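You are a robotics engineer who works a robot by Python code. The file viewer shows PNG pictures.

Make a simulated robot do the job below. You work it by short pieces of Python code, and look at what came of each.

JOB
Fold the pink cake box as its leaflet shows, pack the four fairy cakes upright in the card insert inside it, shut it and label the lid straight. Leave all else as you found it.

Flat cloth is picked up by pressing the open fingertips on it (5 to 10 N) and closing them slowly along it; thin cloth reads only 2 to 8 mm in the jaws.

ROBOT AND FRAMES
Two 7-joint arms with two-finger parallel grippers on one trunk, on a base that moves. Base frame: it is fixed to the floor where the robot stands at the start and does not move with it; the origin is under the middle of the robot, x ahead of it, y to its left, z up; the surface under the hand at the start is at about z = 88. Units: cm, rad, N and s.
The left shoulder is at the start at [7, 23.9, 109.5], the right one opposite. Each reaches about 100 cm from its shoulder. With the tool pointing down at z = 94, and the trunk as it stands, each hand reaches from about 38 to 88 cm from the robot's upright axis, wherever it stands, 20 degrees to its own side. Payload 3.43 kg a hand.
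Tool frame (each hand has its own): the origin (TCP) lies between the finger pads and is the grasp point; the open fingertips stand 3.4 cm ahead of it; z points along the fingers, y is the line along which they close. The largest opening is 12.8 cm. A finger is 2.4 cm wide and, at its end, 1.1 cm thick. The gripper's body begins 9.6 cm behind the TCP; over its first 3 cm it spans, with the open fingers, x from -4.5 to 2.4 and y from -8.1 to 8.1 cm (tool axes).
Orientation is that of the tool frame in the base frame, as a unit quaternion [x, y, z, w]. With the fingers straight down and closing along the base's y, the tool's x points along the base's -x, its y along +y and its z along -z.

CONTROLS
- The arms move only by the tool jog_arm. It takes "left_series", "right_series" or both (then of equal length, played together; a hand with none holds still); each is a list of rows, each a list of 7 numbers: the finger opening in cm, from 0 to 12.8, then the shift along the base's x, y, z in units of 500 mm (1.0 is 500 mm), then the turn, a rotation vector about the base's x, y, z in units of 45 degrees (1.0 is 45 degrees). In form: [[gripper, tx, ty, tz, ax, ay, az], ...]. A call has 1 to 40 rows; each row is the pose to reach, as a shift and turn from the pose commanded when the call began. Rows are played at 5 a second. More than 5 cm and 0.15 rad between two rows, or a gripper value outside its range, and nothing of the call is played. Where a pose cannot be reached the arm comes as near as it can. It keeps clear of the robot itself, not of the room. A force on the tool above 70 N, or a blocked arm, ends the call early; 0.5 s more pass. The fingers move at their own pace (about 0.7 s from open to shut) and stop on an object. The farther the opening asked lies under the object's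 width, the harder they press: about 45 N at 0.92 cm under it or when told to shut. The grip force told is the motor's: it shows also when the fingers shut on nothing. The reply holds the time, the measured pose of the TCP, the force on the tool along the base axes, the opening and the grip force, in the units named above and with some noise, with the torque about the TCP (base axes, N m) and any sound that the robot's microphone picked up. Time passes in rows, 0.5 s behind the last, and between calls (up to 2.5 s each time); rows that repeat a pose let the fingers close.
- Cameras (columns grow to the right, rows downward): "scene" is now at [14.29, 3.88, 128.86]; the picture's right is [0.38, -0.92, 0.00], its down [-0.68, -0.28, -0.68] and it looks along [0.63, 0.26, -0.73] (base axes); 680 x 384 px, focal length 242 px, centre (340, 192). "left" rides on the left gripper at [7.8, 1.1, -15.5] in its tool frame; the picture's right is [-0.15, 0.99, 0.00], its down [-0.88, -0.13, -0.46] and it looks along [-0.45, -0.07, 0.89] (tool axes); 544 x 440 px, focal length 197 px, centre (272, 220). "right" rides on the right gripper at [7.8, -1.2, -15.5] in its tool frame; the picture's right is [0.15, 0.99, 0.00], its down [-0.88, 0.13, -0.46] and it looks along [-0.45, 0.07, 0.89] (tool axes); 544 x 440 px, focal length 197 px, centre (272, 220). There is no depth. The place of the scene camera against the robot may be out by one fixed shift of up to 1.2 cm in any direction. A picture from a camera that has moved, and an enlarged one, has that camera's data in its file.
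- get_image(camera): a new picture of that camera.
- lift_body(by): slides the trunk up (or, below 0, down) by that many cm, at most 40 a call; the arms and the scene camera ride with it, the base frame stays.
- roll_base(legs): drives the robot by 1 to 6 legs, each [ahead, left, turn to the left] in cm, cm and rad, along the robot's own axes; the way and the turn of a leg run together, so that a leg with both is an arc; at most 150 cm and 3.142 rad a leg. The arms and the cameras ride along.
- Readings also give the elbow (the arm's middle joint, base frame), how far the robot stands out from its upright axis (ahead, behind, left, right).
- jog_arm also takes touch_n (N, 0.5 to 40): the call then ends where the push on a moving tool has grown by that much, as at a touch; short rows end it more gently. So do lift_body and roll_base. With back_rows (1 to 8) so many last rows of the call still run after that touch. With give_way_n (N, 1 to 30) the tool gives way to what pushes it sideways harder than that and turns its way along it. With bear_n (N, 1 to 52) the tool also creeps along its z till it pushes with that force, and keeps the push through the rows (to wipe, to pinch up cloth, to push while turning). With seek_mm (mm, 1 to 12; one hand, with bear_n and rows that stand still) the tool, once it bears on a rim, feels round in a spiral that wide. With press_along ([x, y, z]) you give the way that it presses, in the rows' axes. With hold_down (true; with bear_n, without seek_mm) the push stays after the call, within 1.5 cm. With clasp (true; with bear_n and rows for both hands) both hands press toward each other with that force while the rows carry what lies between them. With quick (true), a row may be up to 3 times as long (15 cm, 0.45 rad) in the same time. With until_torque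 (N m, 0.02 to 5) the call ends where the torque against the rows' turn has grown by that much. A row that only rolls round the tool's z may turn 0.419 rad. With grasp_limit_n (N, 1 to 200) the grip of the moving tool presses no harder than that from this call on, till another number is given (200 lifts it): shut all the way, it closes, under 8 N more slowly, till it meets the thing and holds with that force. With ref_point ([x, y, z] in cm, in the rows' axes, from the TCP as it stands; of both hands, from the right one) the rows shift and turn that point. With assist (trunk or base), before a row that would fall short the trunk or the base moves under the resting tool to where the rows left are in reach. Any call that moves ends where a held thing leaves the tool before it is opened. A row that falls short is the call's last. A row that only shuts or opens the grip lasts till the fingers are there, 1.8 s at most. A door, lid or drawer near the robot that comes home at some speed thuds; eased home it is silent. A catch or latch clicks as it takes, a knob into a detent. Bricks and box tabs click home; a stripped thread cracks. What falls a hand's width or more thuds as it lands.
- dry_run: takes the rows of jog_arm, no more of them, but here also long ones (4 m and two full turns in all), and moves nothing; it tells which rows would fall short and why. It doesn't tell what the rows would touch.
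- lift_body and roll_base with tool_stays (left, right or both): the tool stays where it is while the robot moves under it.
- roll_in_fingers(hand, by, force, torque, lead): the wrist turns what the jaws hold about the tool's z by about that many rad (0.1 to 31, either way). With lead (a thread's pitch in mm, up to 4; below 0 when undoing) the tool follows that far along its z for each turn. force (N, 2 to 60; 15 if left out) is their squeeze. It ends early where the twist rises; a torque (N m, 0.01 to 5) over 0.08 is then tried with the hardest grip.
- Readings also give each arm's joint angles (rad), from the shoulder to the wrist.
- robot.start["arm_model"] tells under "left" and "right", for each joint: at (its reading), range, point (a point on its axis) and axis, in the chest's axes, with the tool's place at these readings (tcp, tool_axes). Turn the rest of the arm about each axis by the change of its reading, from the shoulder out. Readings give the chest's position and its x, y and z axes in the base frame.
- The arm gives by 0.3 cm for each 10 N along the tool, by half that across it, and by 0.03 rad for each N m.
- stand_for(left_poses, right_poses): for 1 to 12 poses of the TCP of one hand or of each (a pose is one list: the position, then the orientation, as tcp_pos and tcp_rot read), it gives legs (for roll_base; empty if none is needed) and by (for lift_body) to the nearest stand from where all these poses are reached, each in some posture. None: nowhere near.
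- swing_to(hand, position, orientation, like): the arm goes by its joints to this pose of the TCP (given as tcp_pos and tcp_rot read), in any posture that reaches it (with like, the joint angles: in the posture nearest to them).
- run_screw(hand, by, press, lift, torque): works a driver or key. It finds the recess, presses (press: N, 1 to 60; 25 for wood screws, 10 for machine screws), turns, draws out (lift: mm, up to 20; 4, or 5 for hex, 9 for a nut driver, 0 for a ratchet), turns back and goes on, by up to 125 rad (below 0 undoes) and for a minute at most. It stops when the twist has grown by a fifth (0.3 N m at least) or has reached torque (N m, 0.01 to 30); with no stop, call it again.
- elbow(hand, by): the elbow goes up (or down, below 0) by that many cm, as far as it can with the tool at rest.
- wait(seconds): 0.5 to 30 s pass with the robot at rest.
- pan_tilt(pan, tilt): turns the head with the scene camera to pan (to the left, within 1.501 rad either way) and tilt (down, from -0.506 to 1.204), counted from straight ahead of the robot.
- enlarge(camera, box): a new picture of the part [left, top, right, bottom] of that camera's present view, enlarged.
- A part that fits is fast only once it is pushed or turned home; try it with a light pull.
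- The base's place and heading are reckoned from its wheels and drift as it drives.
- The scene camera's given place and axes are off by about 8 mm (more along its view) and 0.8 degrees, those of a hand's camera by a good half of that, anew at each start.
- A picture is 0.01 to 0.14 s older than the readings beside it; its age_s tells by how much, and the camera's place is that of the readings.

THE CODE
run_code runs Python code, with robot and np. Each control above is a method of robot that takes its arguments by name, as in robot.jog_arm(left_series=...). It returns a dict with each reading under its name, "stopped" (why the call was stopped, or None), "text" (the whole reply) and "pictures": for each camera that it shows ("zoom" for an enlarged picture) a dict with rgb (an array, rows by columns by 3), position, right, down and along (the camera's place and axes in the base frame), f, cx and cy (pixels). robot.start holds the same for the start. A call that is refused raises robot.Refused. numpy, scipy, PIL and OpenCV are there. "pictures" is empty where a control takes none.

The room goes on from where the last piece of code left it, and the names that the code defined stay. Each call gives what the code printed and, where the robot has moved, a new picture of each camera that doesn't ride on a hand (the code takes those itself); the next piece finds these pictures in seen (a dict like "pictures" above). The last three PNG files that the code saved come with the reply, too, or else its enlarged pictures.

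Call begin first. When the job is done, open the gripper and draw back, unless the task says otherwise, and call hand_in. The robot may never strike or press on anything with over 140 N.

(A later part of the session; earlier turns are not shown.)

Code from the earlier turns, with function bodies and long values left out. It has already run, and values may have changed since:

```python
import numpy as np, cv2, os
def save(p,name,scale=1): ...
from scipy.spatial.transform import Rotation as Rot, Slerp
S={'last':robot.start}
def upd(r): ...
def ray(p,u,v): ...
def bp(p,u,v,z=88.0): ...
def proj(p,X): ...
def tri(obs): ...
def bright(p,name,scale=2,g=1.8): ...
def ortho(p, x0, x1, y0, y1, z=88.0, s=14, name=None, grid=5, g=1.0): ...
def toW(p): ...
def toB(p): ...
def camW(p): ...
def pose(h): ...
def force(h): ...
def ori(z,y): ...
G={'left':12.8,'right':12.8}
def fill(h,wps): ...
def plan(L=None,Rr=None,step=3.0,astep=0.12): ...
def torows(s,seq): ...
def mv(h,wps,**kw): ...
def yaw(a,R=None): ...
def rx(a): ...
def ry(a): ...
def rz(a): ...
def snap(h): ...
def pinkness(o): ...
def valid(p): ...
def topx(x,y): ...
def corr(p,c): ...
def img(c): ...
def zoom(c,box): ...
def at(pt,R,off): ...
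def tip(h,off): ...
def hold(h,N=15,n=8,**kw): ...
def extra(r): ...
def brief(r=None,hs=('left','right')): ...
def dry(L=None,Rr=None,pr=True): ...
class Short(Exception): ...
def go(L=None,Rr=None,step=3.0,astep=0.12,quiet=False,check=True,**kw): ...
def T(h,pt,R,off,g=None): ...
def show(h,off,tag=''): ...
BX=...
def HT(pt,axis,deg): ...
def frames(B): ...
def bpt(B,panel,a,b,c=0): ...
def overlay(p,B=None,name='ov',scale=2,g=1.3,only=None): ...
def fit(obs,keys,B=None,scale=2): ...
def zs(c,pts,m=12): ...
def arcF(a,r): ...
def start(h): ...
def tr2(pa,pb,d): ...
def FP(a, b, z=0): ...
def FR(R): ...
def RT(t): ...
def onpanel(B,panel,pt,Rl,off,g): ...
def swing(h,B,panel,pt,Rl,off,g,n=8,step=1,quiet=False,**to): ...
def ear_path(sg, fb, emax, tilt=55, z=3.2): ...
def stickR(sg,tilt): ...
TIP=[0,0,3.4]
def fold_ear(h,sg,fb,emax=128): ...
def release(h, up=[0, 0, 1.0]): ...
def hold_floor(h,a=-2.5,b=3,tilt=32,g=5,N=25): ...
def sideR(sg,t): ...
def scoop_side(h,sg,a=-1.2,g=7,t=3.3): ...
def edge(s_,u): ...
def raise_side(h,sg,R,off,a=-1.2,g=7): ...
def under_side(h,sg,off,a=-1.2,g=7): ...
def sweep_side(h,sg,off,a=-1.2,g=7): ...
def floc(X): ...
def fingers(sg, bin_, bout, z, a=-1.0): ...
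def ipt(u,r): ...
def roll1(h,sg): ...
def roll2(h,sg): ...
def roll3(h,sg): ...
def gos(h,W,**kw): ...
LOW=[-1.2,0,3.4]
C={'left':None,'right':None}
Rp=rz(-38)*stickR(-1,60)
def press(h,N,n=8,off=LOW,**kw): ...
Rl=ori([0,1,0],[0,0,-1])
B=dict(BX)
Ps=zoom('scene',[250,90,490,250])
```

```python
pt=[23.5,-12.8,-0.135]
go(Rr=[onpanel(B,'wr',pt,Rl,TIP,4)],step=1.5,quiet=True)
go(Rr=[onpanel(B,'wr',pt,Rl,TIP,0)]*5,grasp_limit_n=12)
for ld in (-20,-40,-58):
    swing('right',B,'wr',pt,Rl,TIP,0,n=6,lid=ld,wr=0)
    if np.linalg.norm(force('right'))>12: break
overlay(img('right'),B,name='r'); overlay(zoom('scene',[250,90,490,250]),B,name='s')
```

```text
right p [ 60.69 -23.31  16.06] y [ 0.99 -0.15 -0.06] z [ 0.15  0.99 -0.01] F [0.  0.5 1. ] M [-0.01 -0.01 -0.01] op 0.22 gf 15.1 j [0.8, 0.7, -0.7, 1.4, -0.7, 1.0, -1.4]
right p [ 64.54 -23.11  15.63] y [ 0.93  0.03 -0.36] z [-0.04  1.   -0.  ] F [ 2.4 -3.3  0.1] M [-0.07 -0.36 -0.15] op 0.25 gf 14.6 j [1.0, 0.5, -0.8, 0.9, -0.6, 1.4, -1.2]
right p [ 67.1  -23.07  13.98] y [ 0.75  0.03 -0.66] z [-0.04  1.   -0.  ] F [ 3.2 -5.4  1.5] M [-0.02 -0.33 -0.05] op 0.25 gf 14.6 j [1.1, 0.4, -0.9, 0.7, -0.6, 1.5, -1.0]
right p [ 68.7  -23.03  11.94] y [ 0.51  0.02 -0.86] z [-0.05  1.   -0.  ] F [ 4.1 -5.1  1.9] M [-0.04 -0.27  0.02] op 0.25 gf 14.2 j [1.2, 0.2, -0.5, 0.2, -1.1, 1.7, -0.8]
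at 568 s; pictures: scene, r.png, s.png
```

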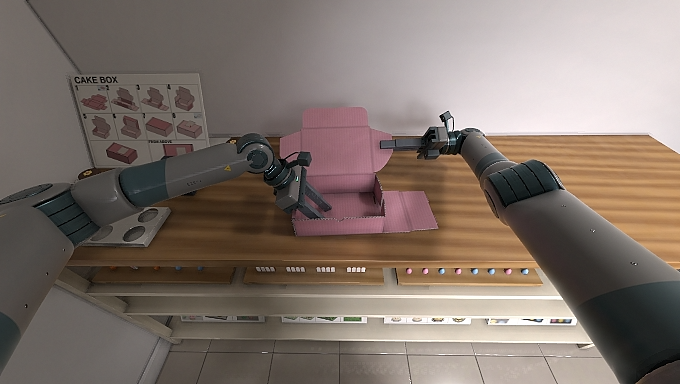

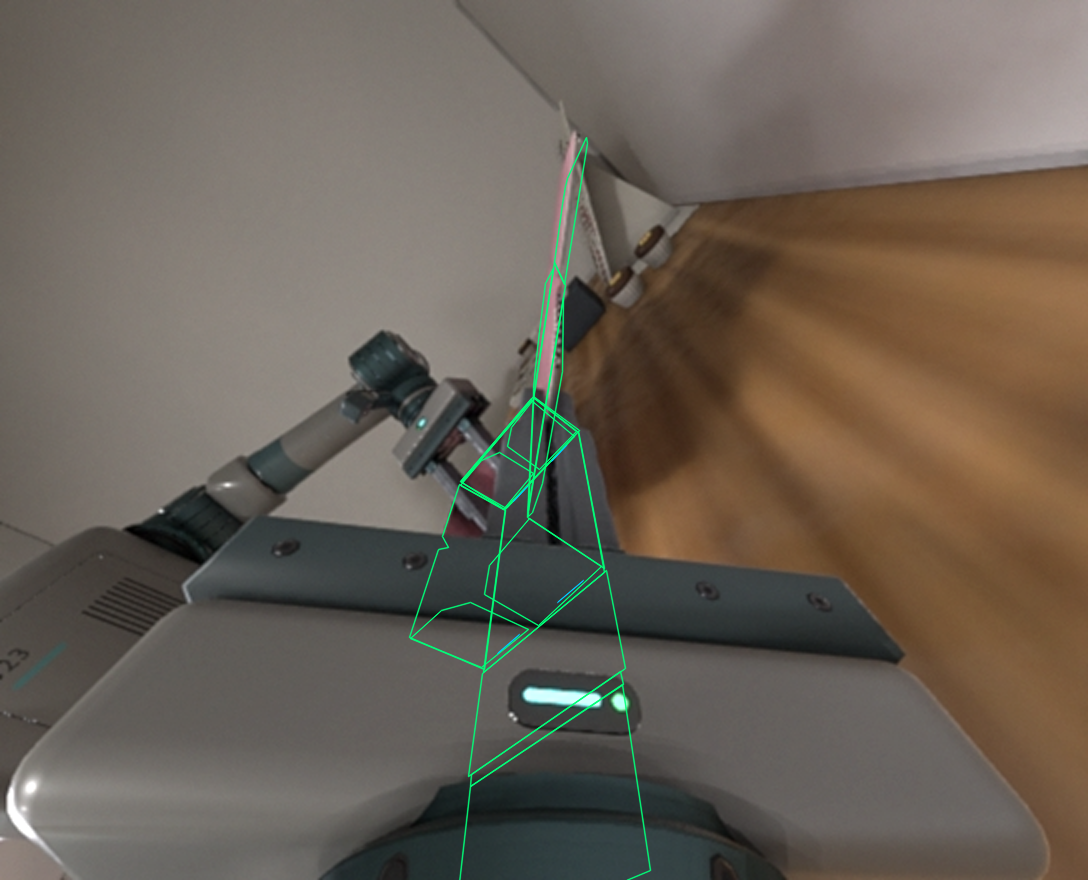

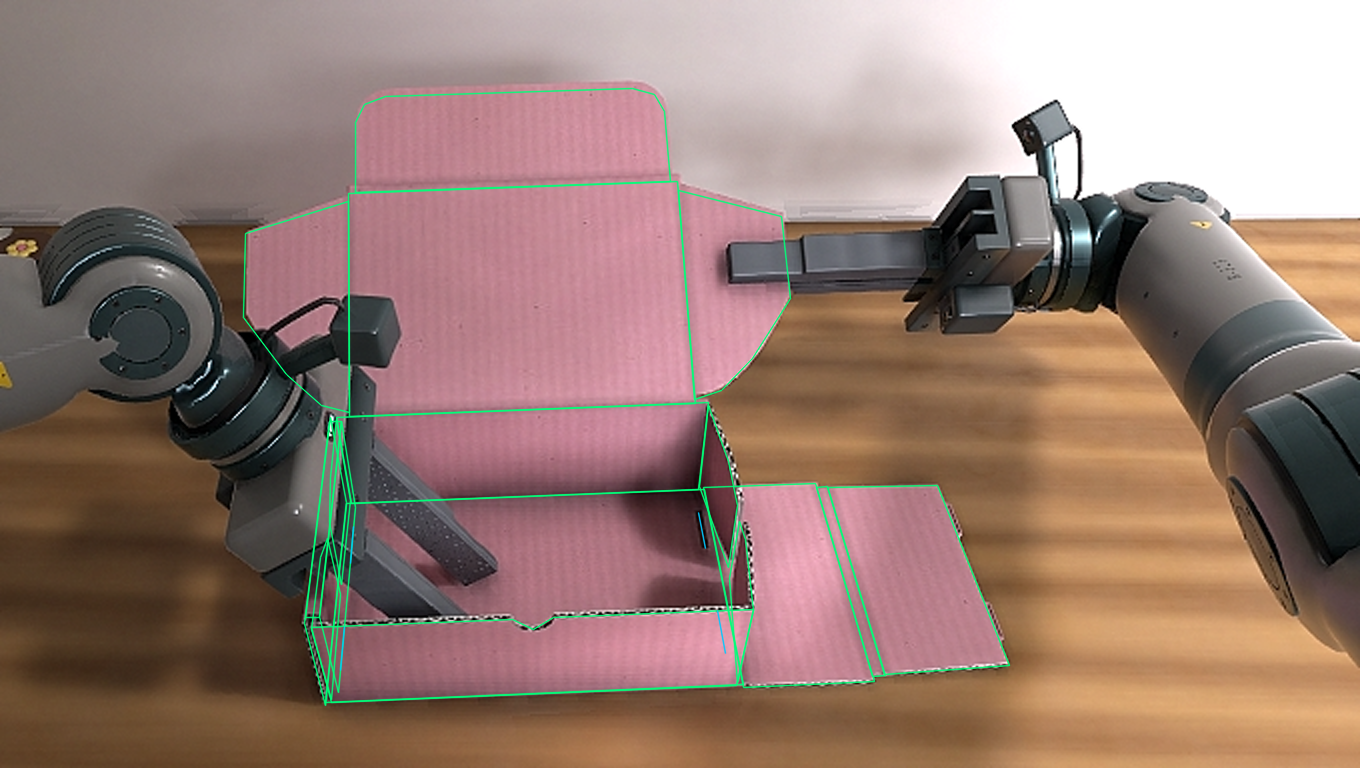

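```python
upd(robot.wait(seconds=2))
swing('right',B,'wr',pt,Rl,TIP,0,n=8,lid=-22,wr=5)
p,R=start('right')
go(Rr=[(p,R,4)]*2+[(p-R.apply([0,0,8]),R,4)],step=2,quiet=True,grasp_limit_n=200)
BX.update(B)
go(Rr=[T('r',FP(0,-28,16),stickR(-1,40),TIP,7),T('r',FP(-1.2,-27.6,12),sideR(-1,3.3),[0,-3.5,3.4],7)])
Ps=zoom('scene',[250,90,490,250]);overlay(Ps,name='s'); overlay(img('right'),name='r')
```

```text
right p [ 64.18 -23.02  15.62] y [ 0.92 -0.05 -0.4 ] z [ 0.04  1.   -0.04] F [ 0.1 -3.6 -0.1] M [ 0.11 -0.01 -0.16] op 0.22 gf 14.0 j [0.8, 0.4, -0.3, 1.1, -1.1, 1.5, -0.9]
right p [ 52.53 -31.63  15.68] y [-0.04  1.    0.06] z [ 0.    0.06 -1.  ] F [-0.6  0.6  0.6] M [-0.01  0.01 -0.01] op 7.05 gf 0.0 j [1.4, 0.7, -1.2, 1.8, -1.6, 1.8, -2.2]
at 579 s; pictures: scene, s.png, r.png
```

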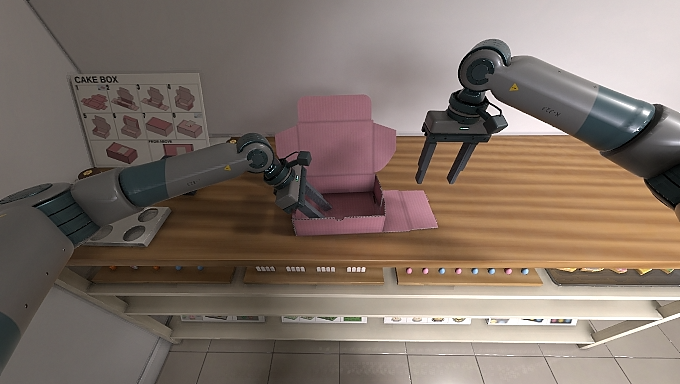

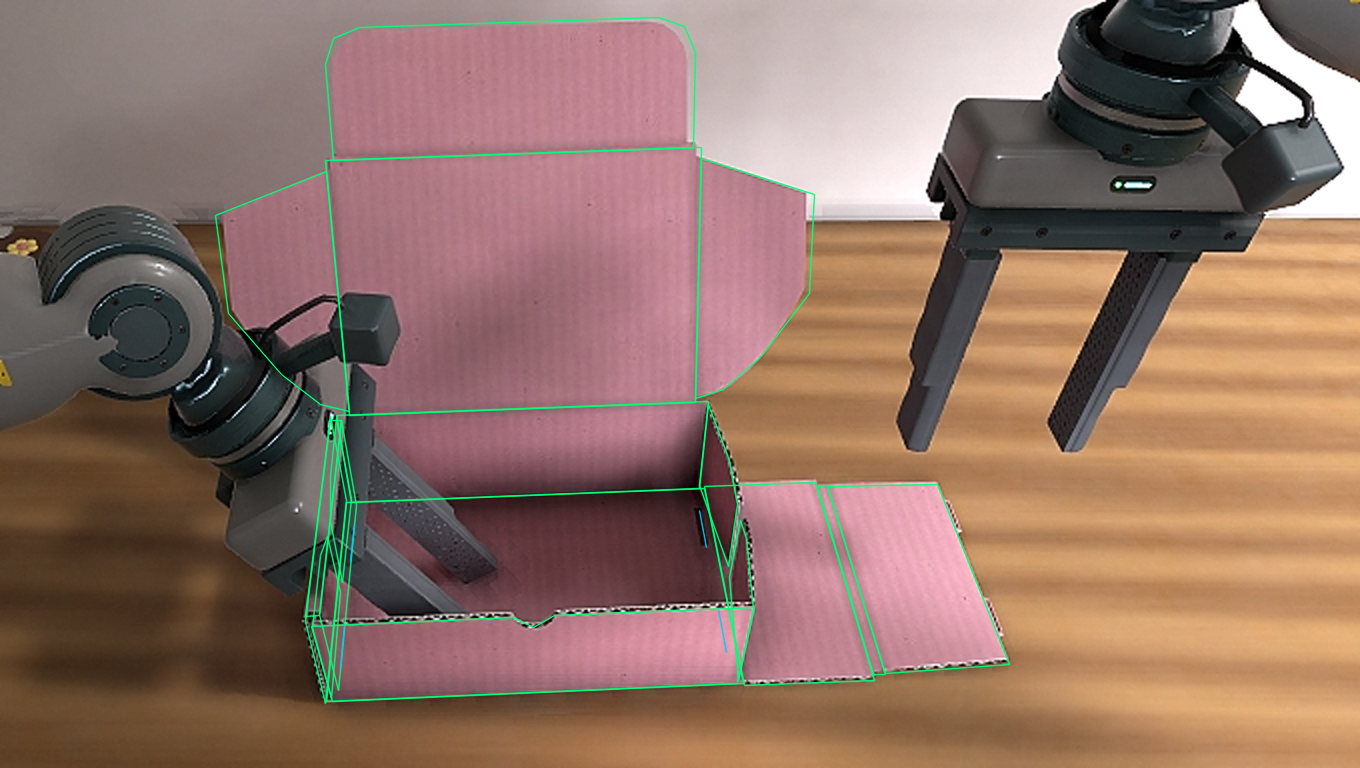

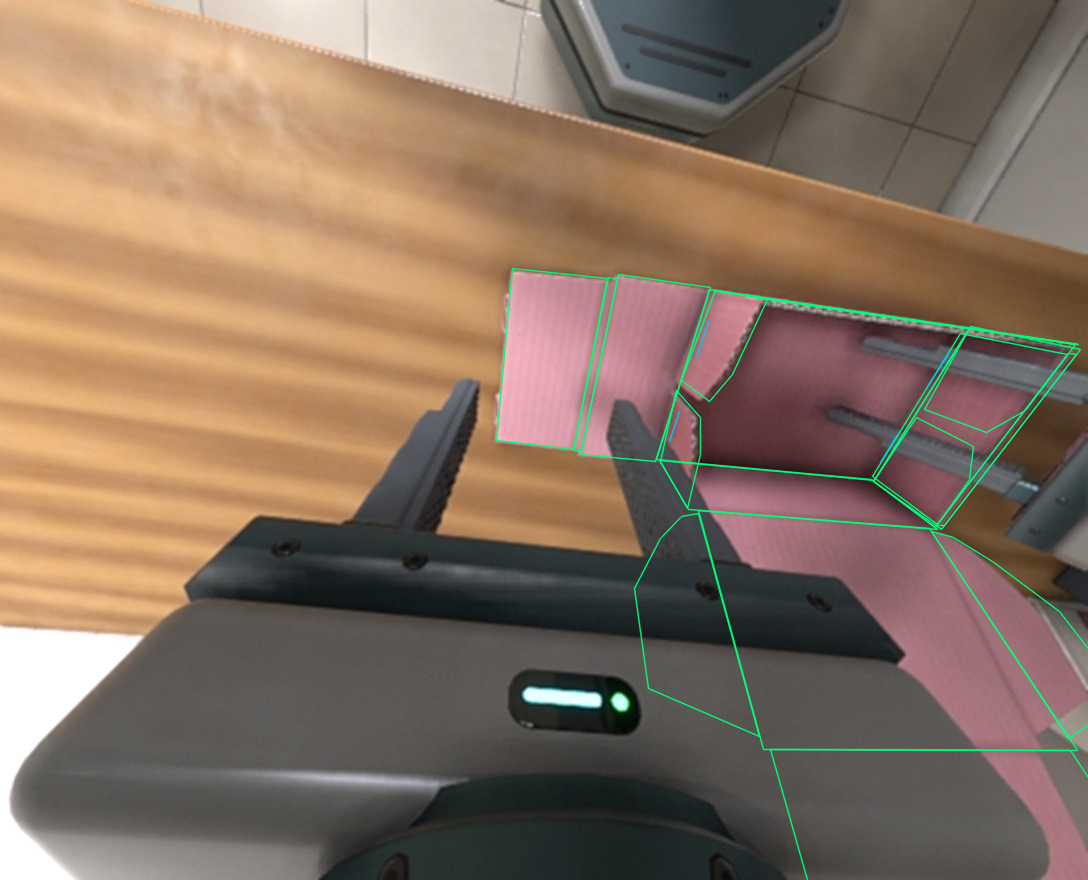

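```python
BX['lid']=-24
Rs,offs=scoop_side('right',-1)
def under_side(h,sg,off,a=-1.2,g=7):
    mv(h,[T(h,FP(a,sg*b,z),sideR(sg,t),off,g) for b,z,t in [(25.1,4.1,18),(24.7,4.7,35),(24.3,5.2,50),(24.0,5.4,62)]],step=0.5,astep=0.07,quiet=True); show(h,off,'tilt')
    mv(h,[T(h,FP(a,sg*21.3,3.8),sideR(sg,63),off,g)],step=0.5,quiet=True); show(h,off,'under')
under_side('right',-1,offs)
overlay(img('right'),name='r'); Ps=zoom('scene',[270,140,490,264]);overlay(Ps,name='s')
```

```text
touch tip [ 52.71 -34.83   0.03] F [0.  0.2 1.5]
scoop tip [ 52.69 -33.09   3.68] F [ 2.1 -6.2  2.1]
tilt tip [ 52.4  -31.31   5.49] F [-0.7  0.6  0.3]
under tip [ 52.44 -28.56   3.9 ] F [-0.1  0.2 -0.6]
at 593 s; pictures: scene, r.png, s.png
```

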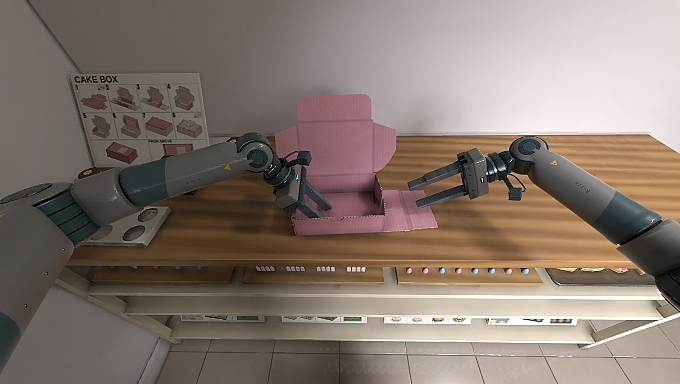

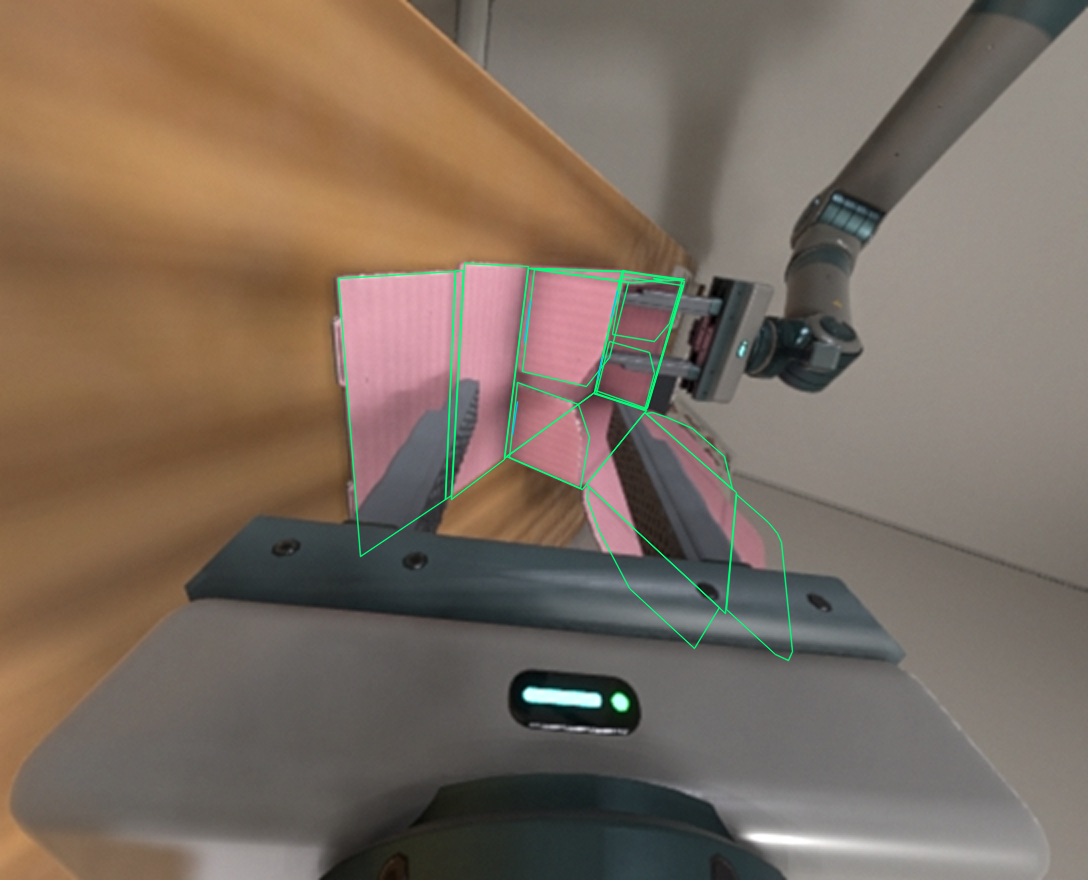

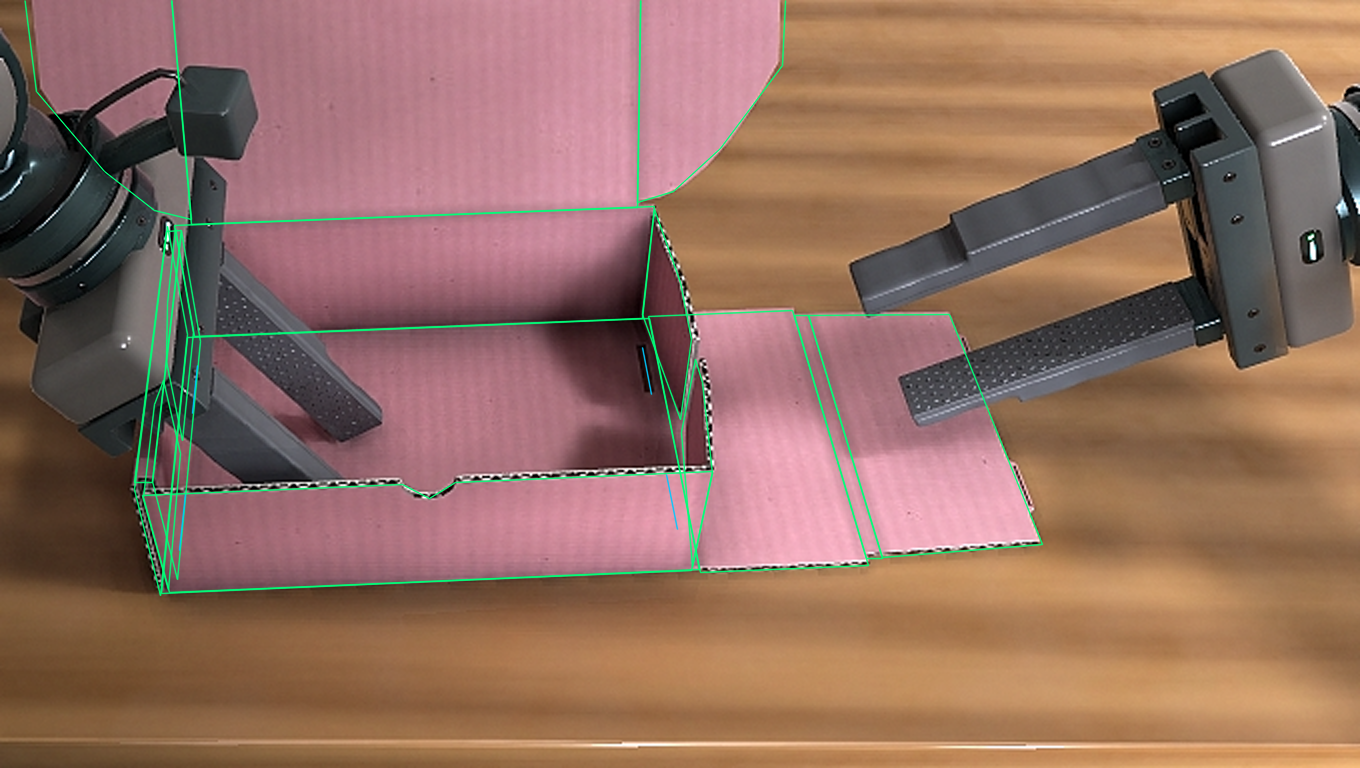

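```python
go(Rr=[T('r',FP(-1.2,-27.6,9),Rs,offs,7)],quiet=True)
Rs,offs=scoop_side('right',-1)
sg=-1
go(Rr=[T('r',FP(-1.2,sg*b,z),sideR(sg,t),offs,7) for b,z,t in [(24.95,4.2,3.3),(24.4,4.85,3.3),(23.6,5.5,3.3),(22.9,5.9,3.3)]],step=0.3,quiet=True); show('right',offs,'steep')
go(Rr=[T('r',FP(-1.2,sg*b,z),sideR(sg,t),offs,7) for b,z,t in [(22,5.8,8),(21,5.8,20),(20.1,6.0,36)]],step=0.4,astep=0.07,quiet=True); show('right',offs,'under')
overlay(img('right'),name='r'); Ps=zoom('scene',[270,140,490,264]);overlay(Ps,name='s')
```

```text
touch tip [ 52.63 -34.86   0.2 ] F [-1.3 -1.   1.1]
scoop tip [ 52.61 -33.08   3.63] F [ 1.6 -6.1  1.5]
steep tip [ 52.38 -30.3    5.67] F [-0.4 -0.4 -0.1]
under tip [ 52.37 -27.52   5.82] F [ 0.7 -0.5 -0.7]
at 608 s; pictures: scene, r.png, s.png
```

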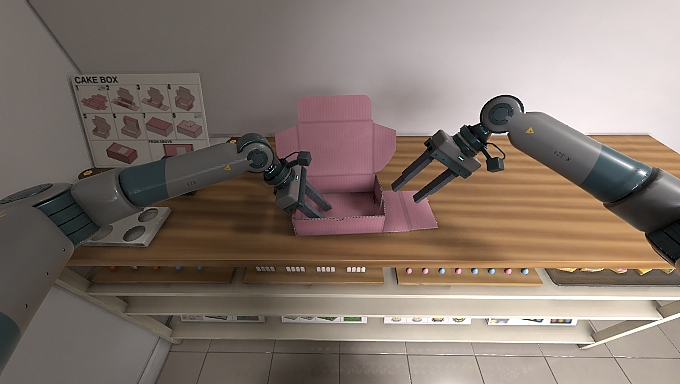

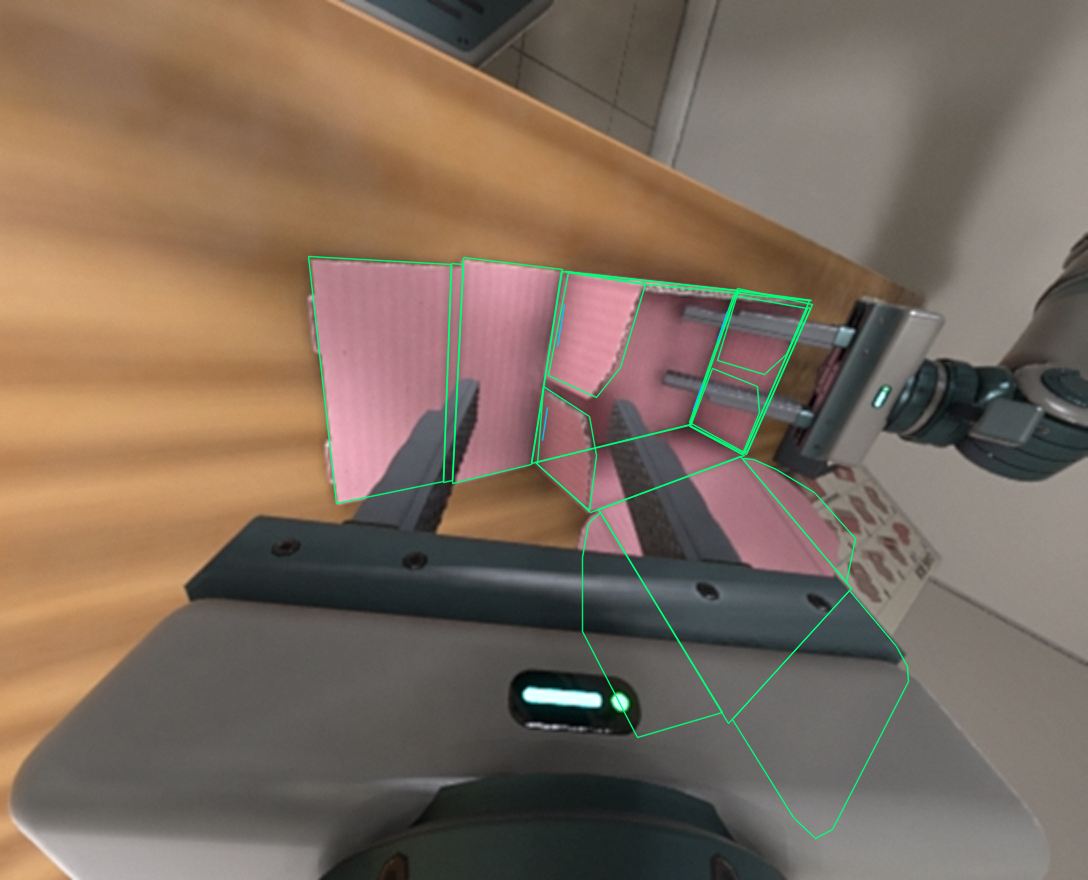

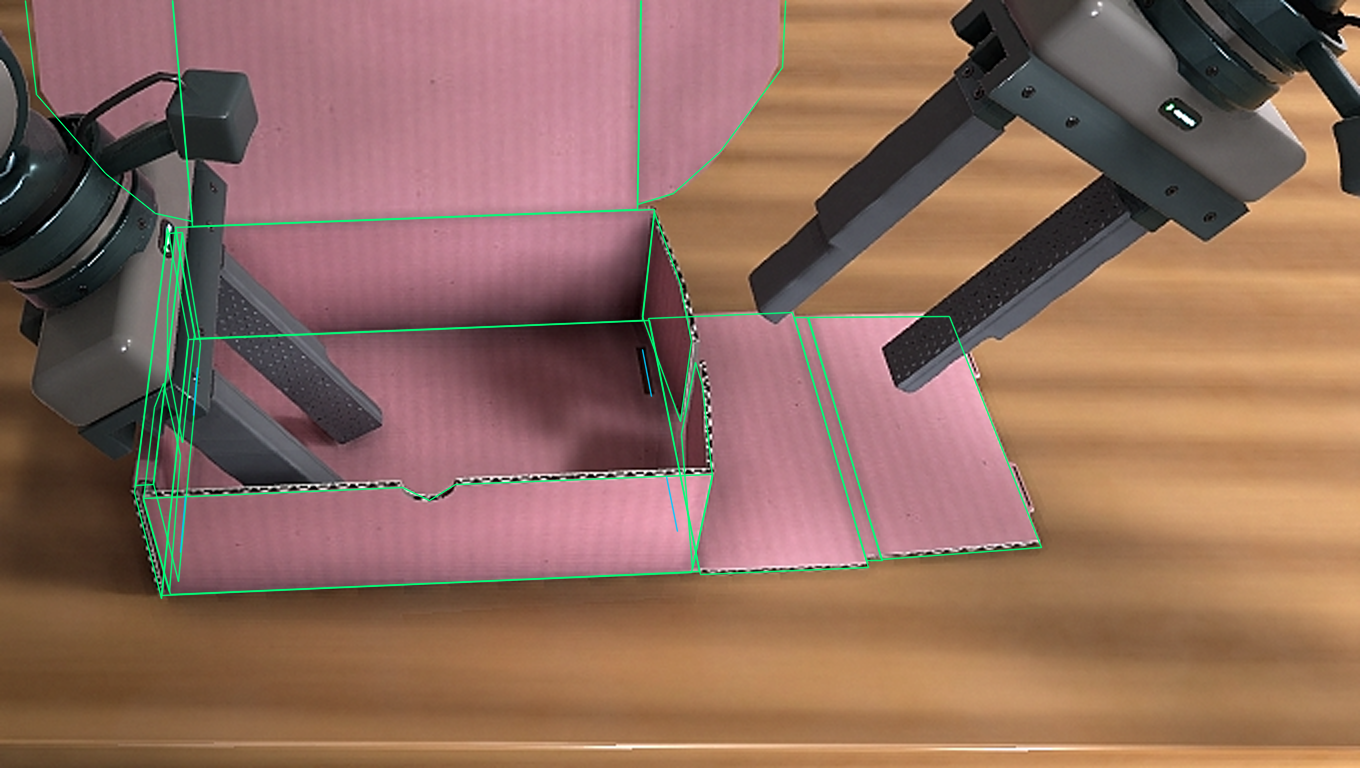

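```python
offs=[0,-3.5,3.4]
go(Rr=[T('r',FP(-1.2,-31,9),sideR(-1,55),offs,7),T('r',FP(-1.2,-30.5,3),sideR(-1,66),offs,7)],step=2,quiet=True)
release('left')
RL=stickR(1,32)
go(L=[T('l',FP(-2.5,8,11),RL,TIP,5),T('l',FP(-7.9,7,11),RL,TIP,3),T('l',FP(-7.9,2,3),RL,TIP,3)],step=1.5,quiet=True)
go(L=[T('l',FP(-7.9,2,3),RL,TIP,0)]*4,grasp_limit_n=25)
pL0,RL0=start('left')
def rolled(deg,dz=0):
    piv=FP(0,11.75,0);Rr_=Rot.from_rotvec(-np.radians(deg)*rz(BX['yaw']).apply([1,0,0]))
    return (piv+Rr_.apply(pL0-piv)+[0,0,dz],Rr_*RL0,0)
go(L=[rolled(4,0.1),rolled(9,0.2)],step=0.4,astep=0.03)
overlay(img('right'),name='r'); Ps=zoom('scene',[270,140,490,264]);overlay(Ps,name='s')
```

```text
left p [44.55 -3.9   5.86] y [-1.   -0.05 -0.  ] z [ 0.03 -0.53 -0.85] F [-0.6  0.  -0.5] M [ 0.02 -0.09  0.  ] op 0.44 gf 1.3 j [1.2, 0.7, -1.4, 2.0, -1.7, 1.1, -0.2]
left p [44.43 -2.75  7.38] y [-1.   -0.05 -0.01] z [ 0.04 -0.65 -0.76] F [-0.1 -0.8 -0.2] M [0.02 0.12 0.04] op 0.28 gf 28.1 j [1.1, 0.8, -1.3, 2.0, -1.6, 1.0, -0.4]
at 618 s; pictures: scene, r.png, s.png
```

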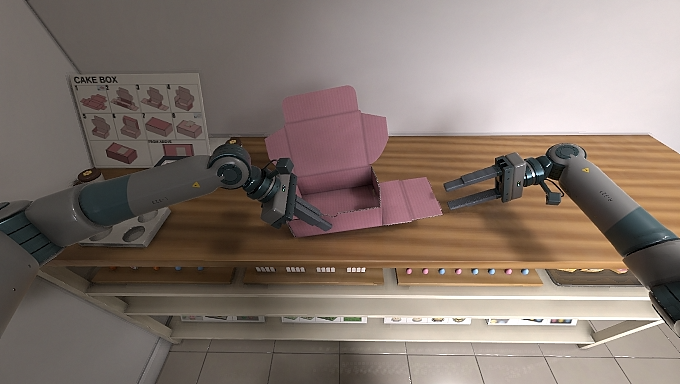

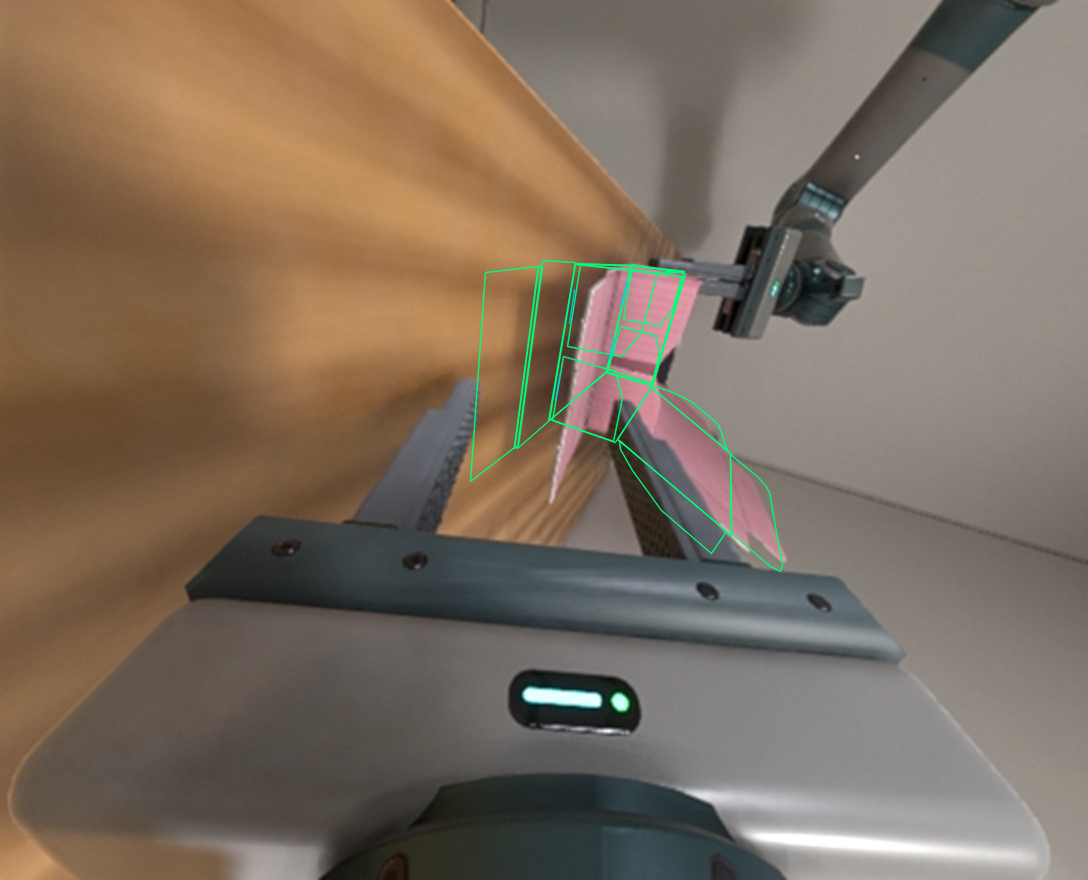

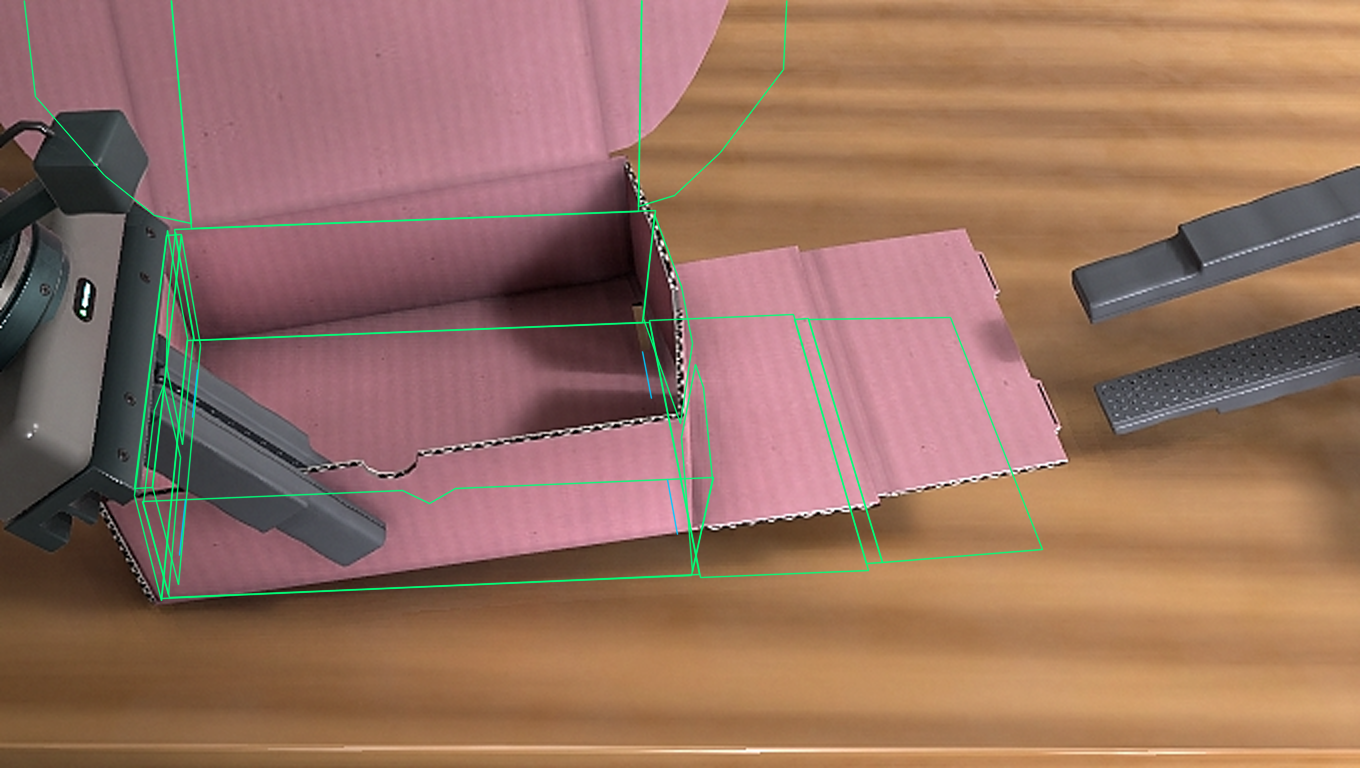

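```python
go(Rr=[T('r',FP(-1.2,-21.0,2.8),sideR(-1,66),offs,7)],step=1)
go(L=[rolled(4,0.05),rolled(0,-0.08)],step=0.4,astep=0.03)
Pr=img('right');overlay(Pr,name='r'); Ps=zoom('scene',[270,140,490,264]);overlay(Ps,name='s')
```

```text
right p [ 52.38 -29.96   7.31] y [-0.02  0.41  0.91] z [-0.04  0.91 -0.41] F [ 0.5 -0.1 -0.4] M [-0.02  0.01  0.01] op 7.03 gf 0.0 j [0.7, 0.8, -0.6, 1.5, -1.1, 1.4, -2.9]
left p [44.51 -3.73  5.89] y [-1.   -0.05 -0.01] z [ 0.03 -0.53 -0.85] F [-0.6  1.2  2.9] M [ 0.03  0.   -0.04] op 0.28 gf 27.5 j [1.2, 0.7, -1.4, 2.0, -1.7, 1.1, -0.2]
at 623 s; pictures: scene, r.png, s.png
```

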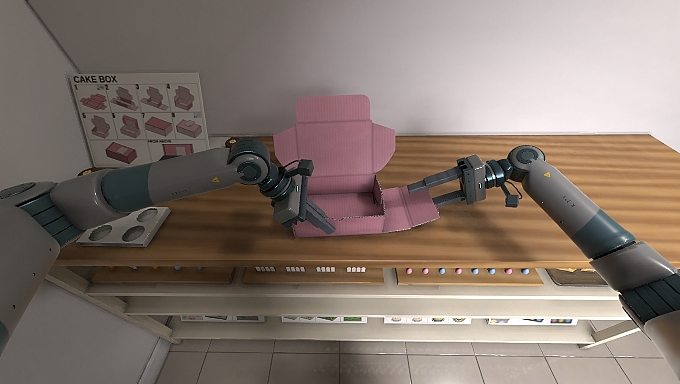

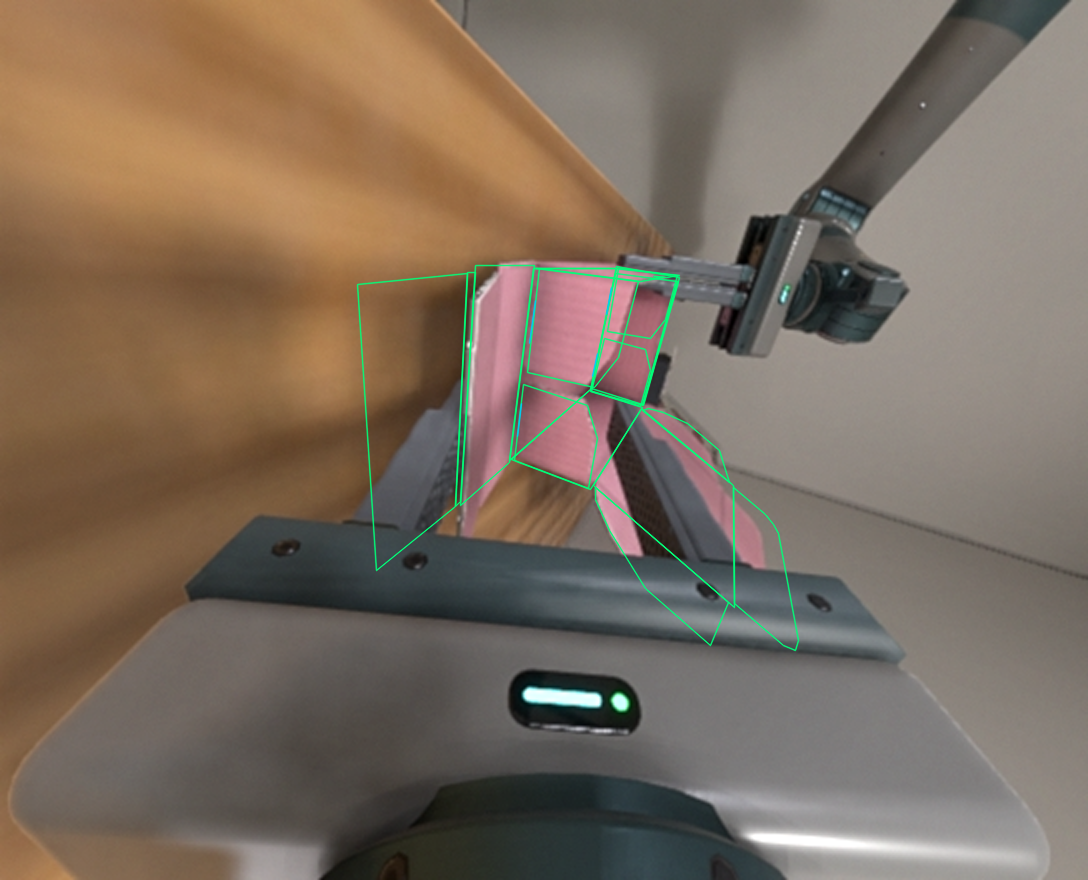

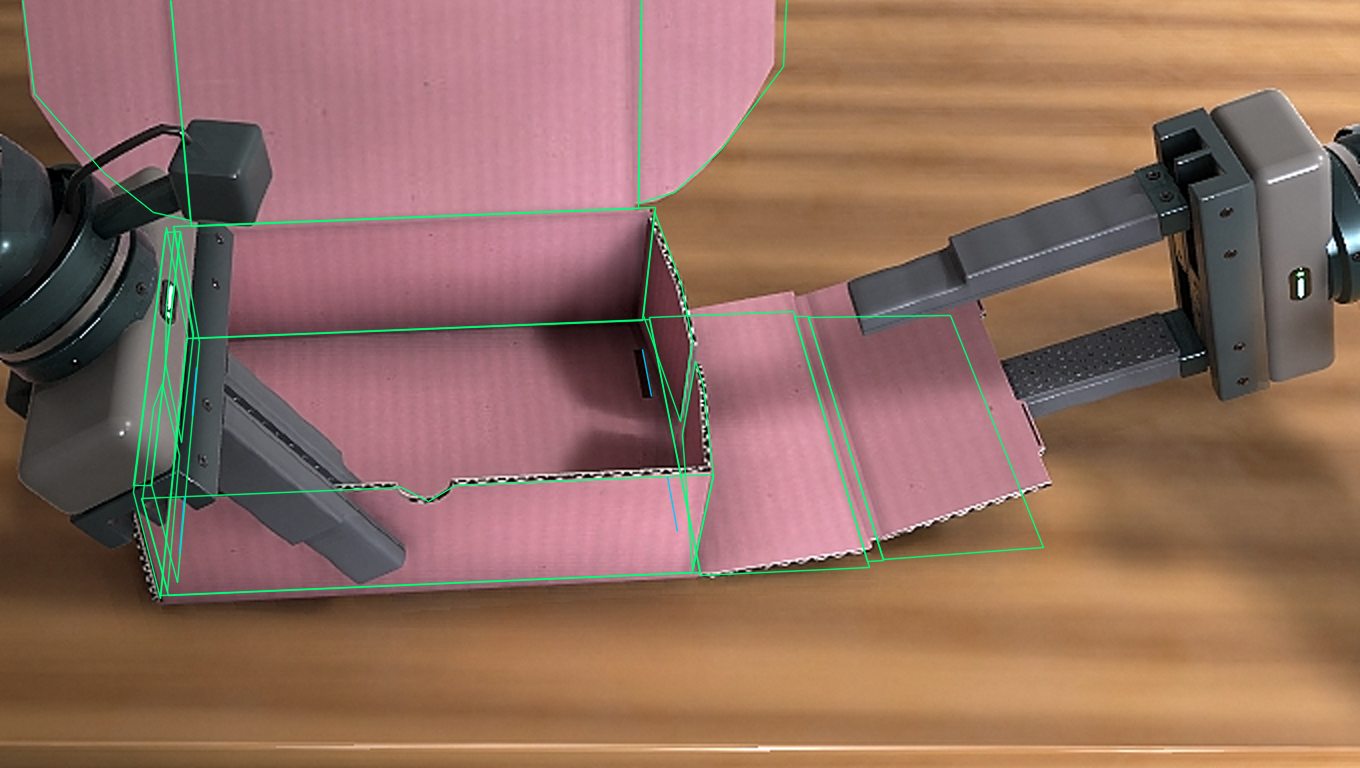

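```python
BX.update(x=52.4,y=-7.2,yaw=2.8,front=89.5)
sweep_side('right',-1,offs)
BX.update(sr=88,tr=12,ir=12,ebr=90,efr=90)
overlay(img('left'),name='l0')
roll1('right',-1)
BX.update(sr=90,tr=45,ir=45)
overlay(img('right'),name='r'); overlay(zoom('scene',[290,160,430,240]),name='s')
```

```text
up tip [ 51.78 -18.19  10.54] F [ 0.4 -0.7  0.1]
right p [ 52.03 -17.94  12.03] y [-0.05  1.    0.01] z [ 0.    0.01 -1.  ] F [-0.4  0.9  1.7] M [0.15 0.02 0.  ] op 7.36 gf 0.5 j [1.4, 0.5, -1.4, 1.7, -1.7, 1.7, -2.0]
at 641 s; pictures: scene, l0.png, r.png, s.png
```

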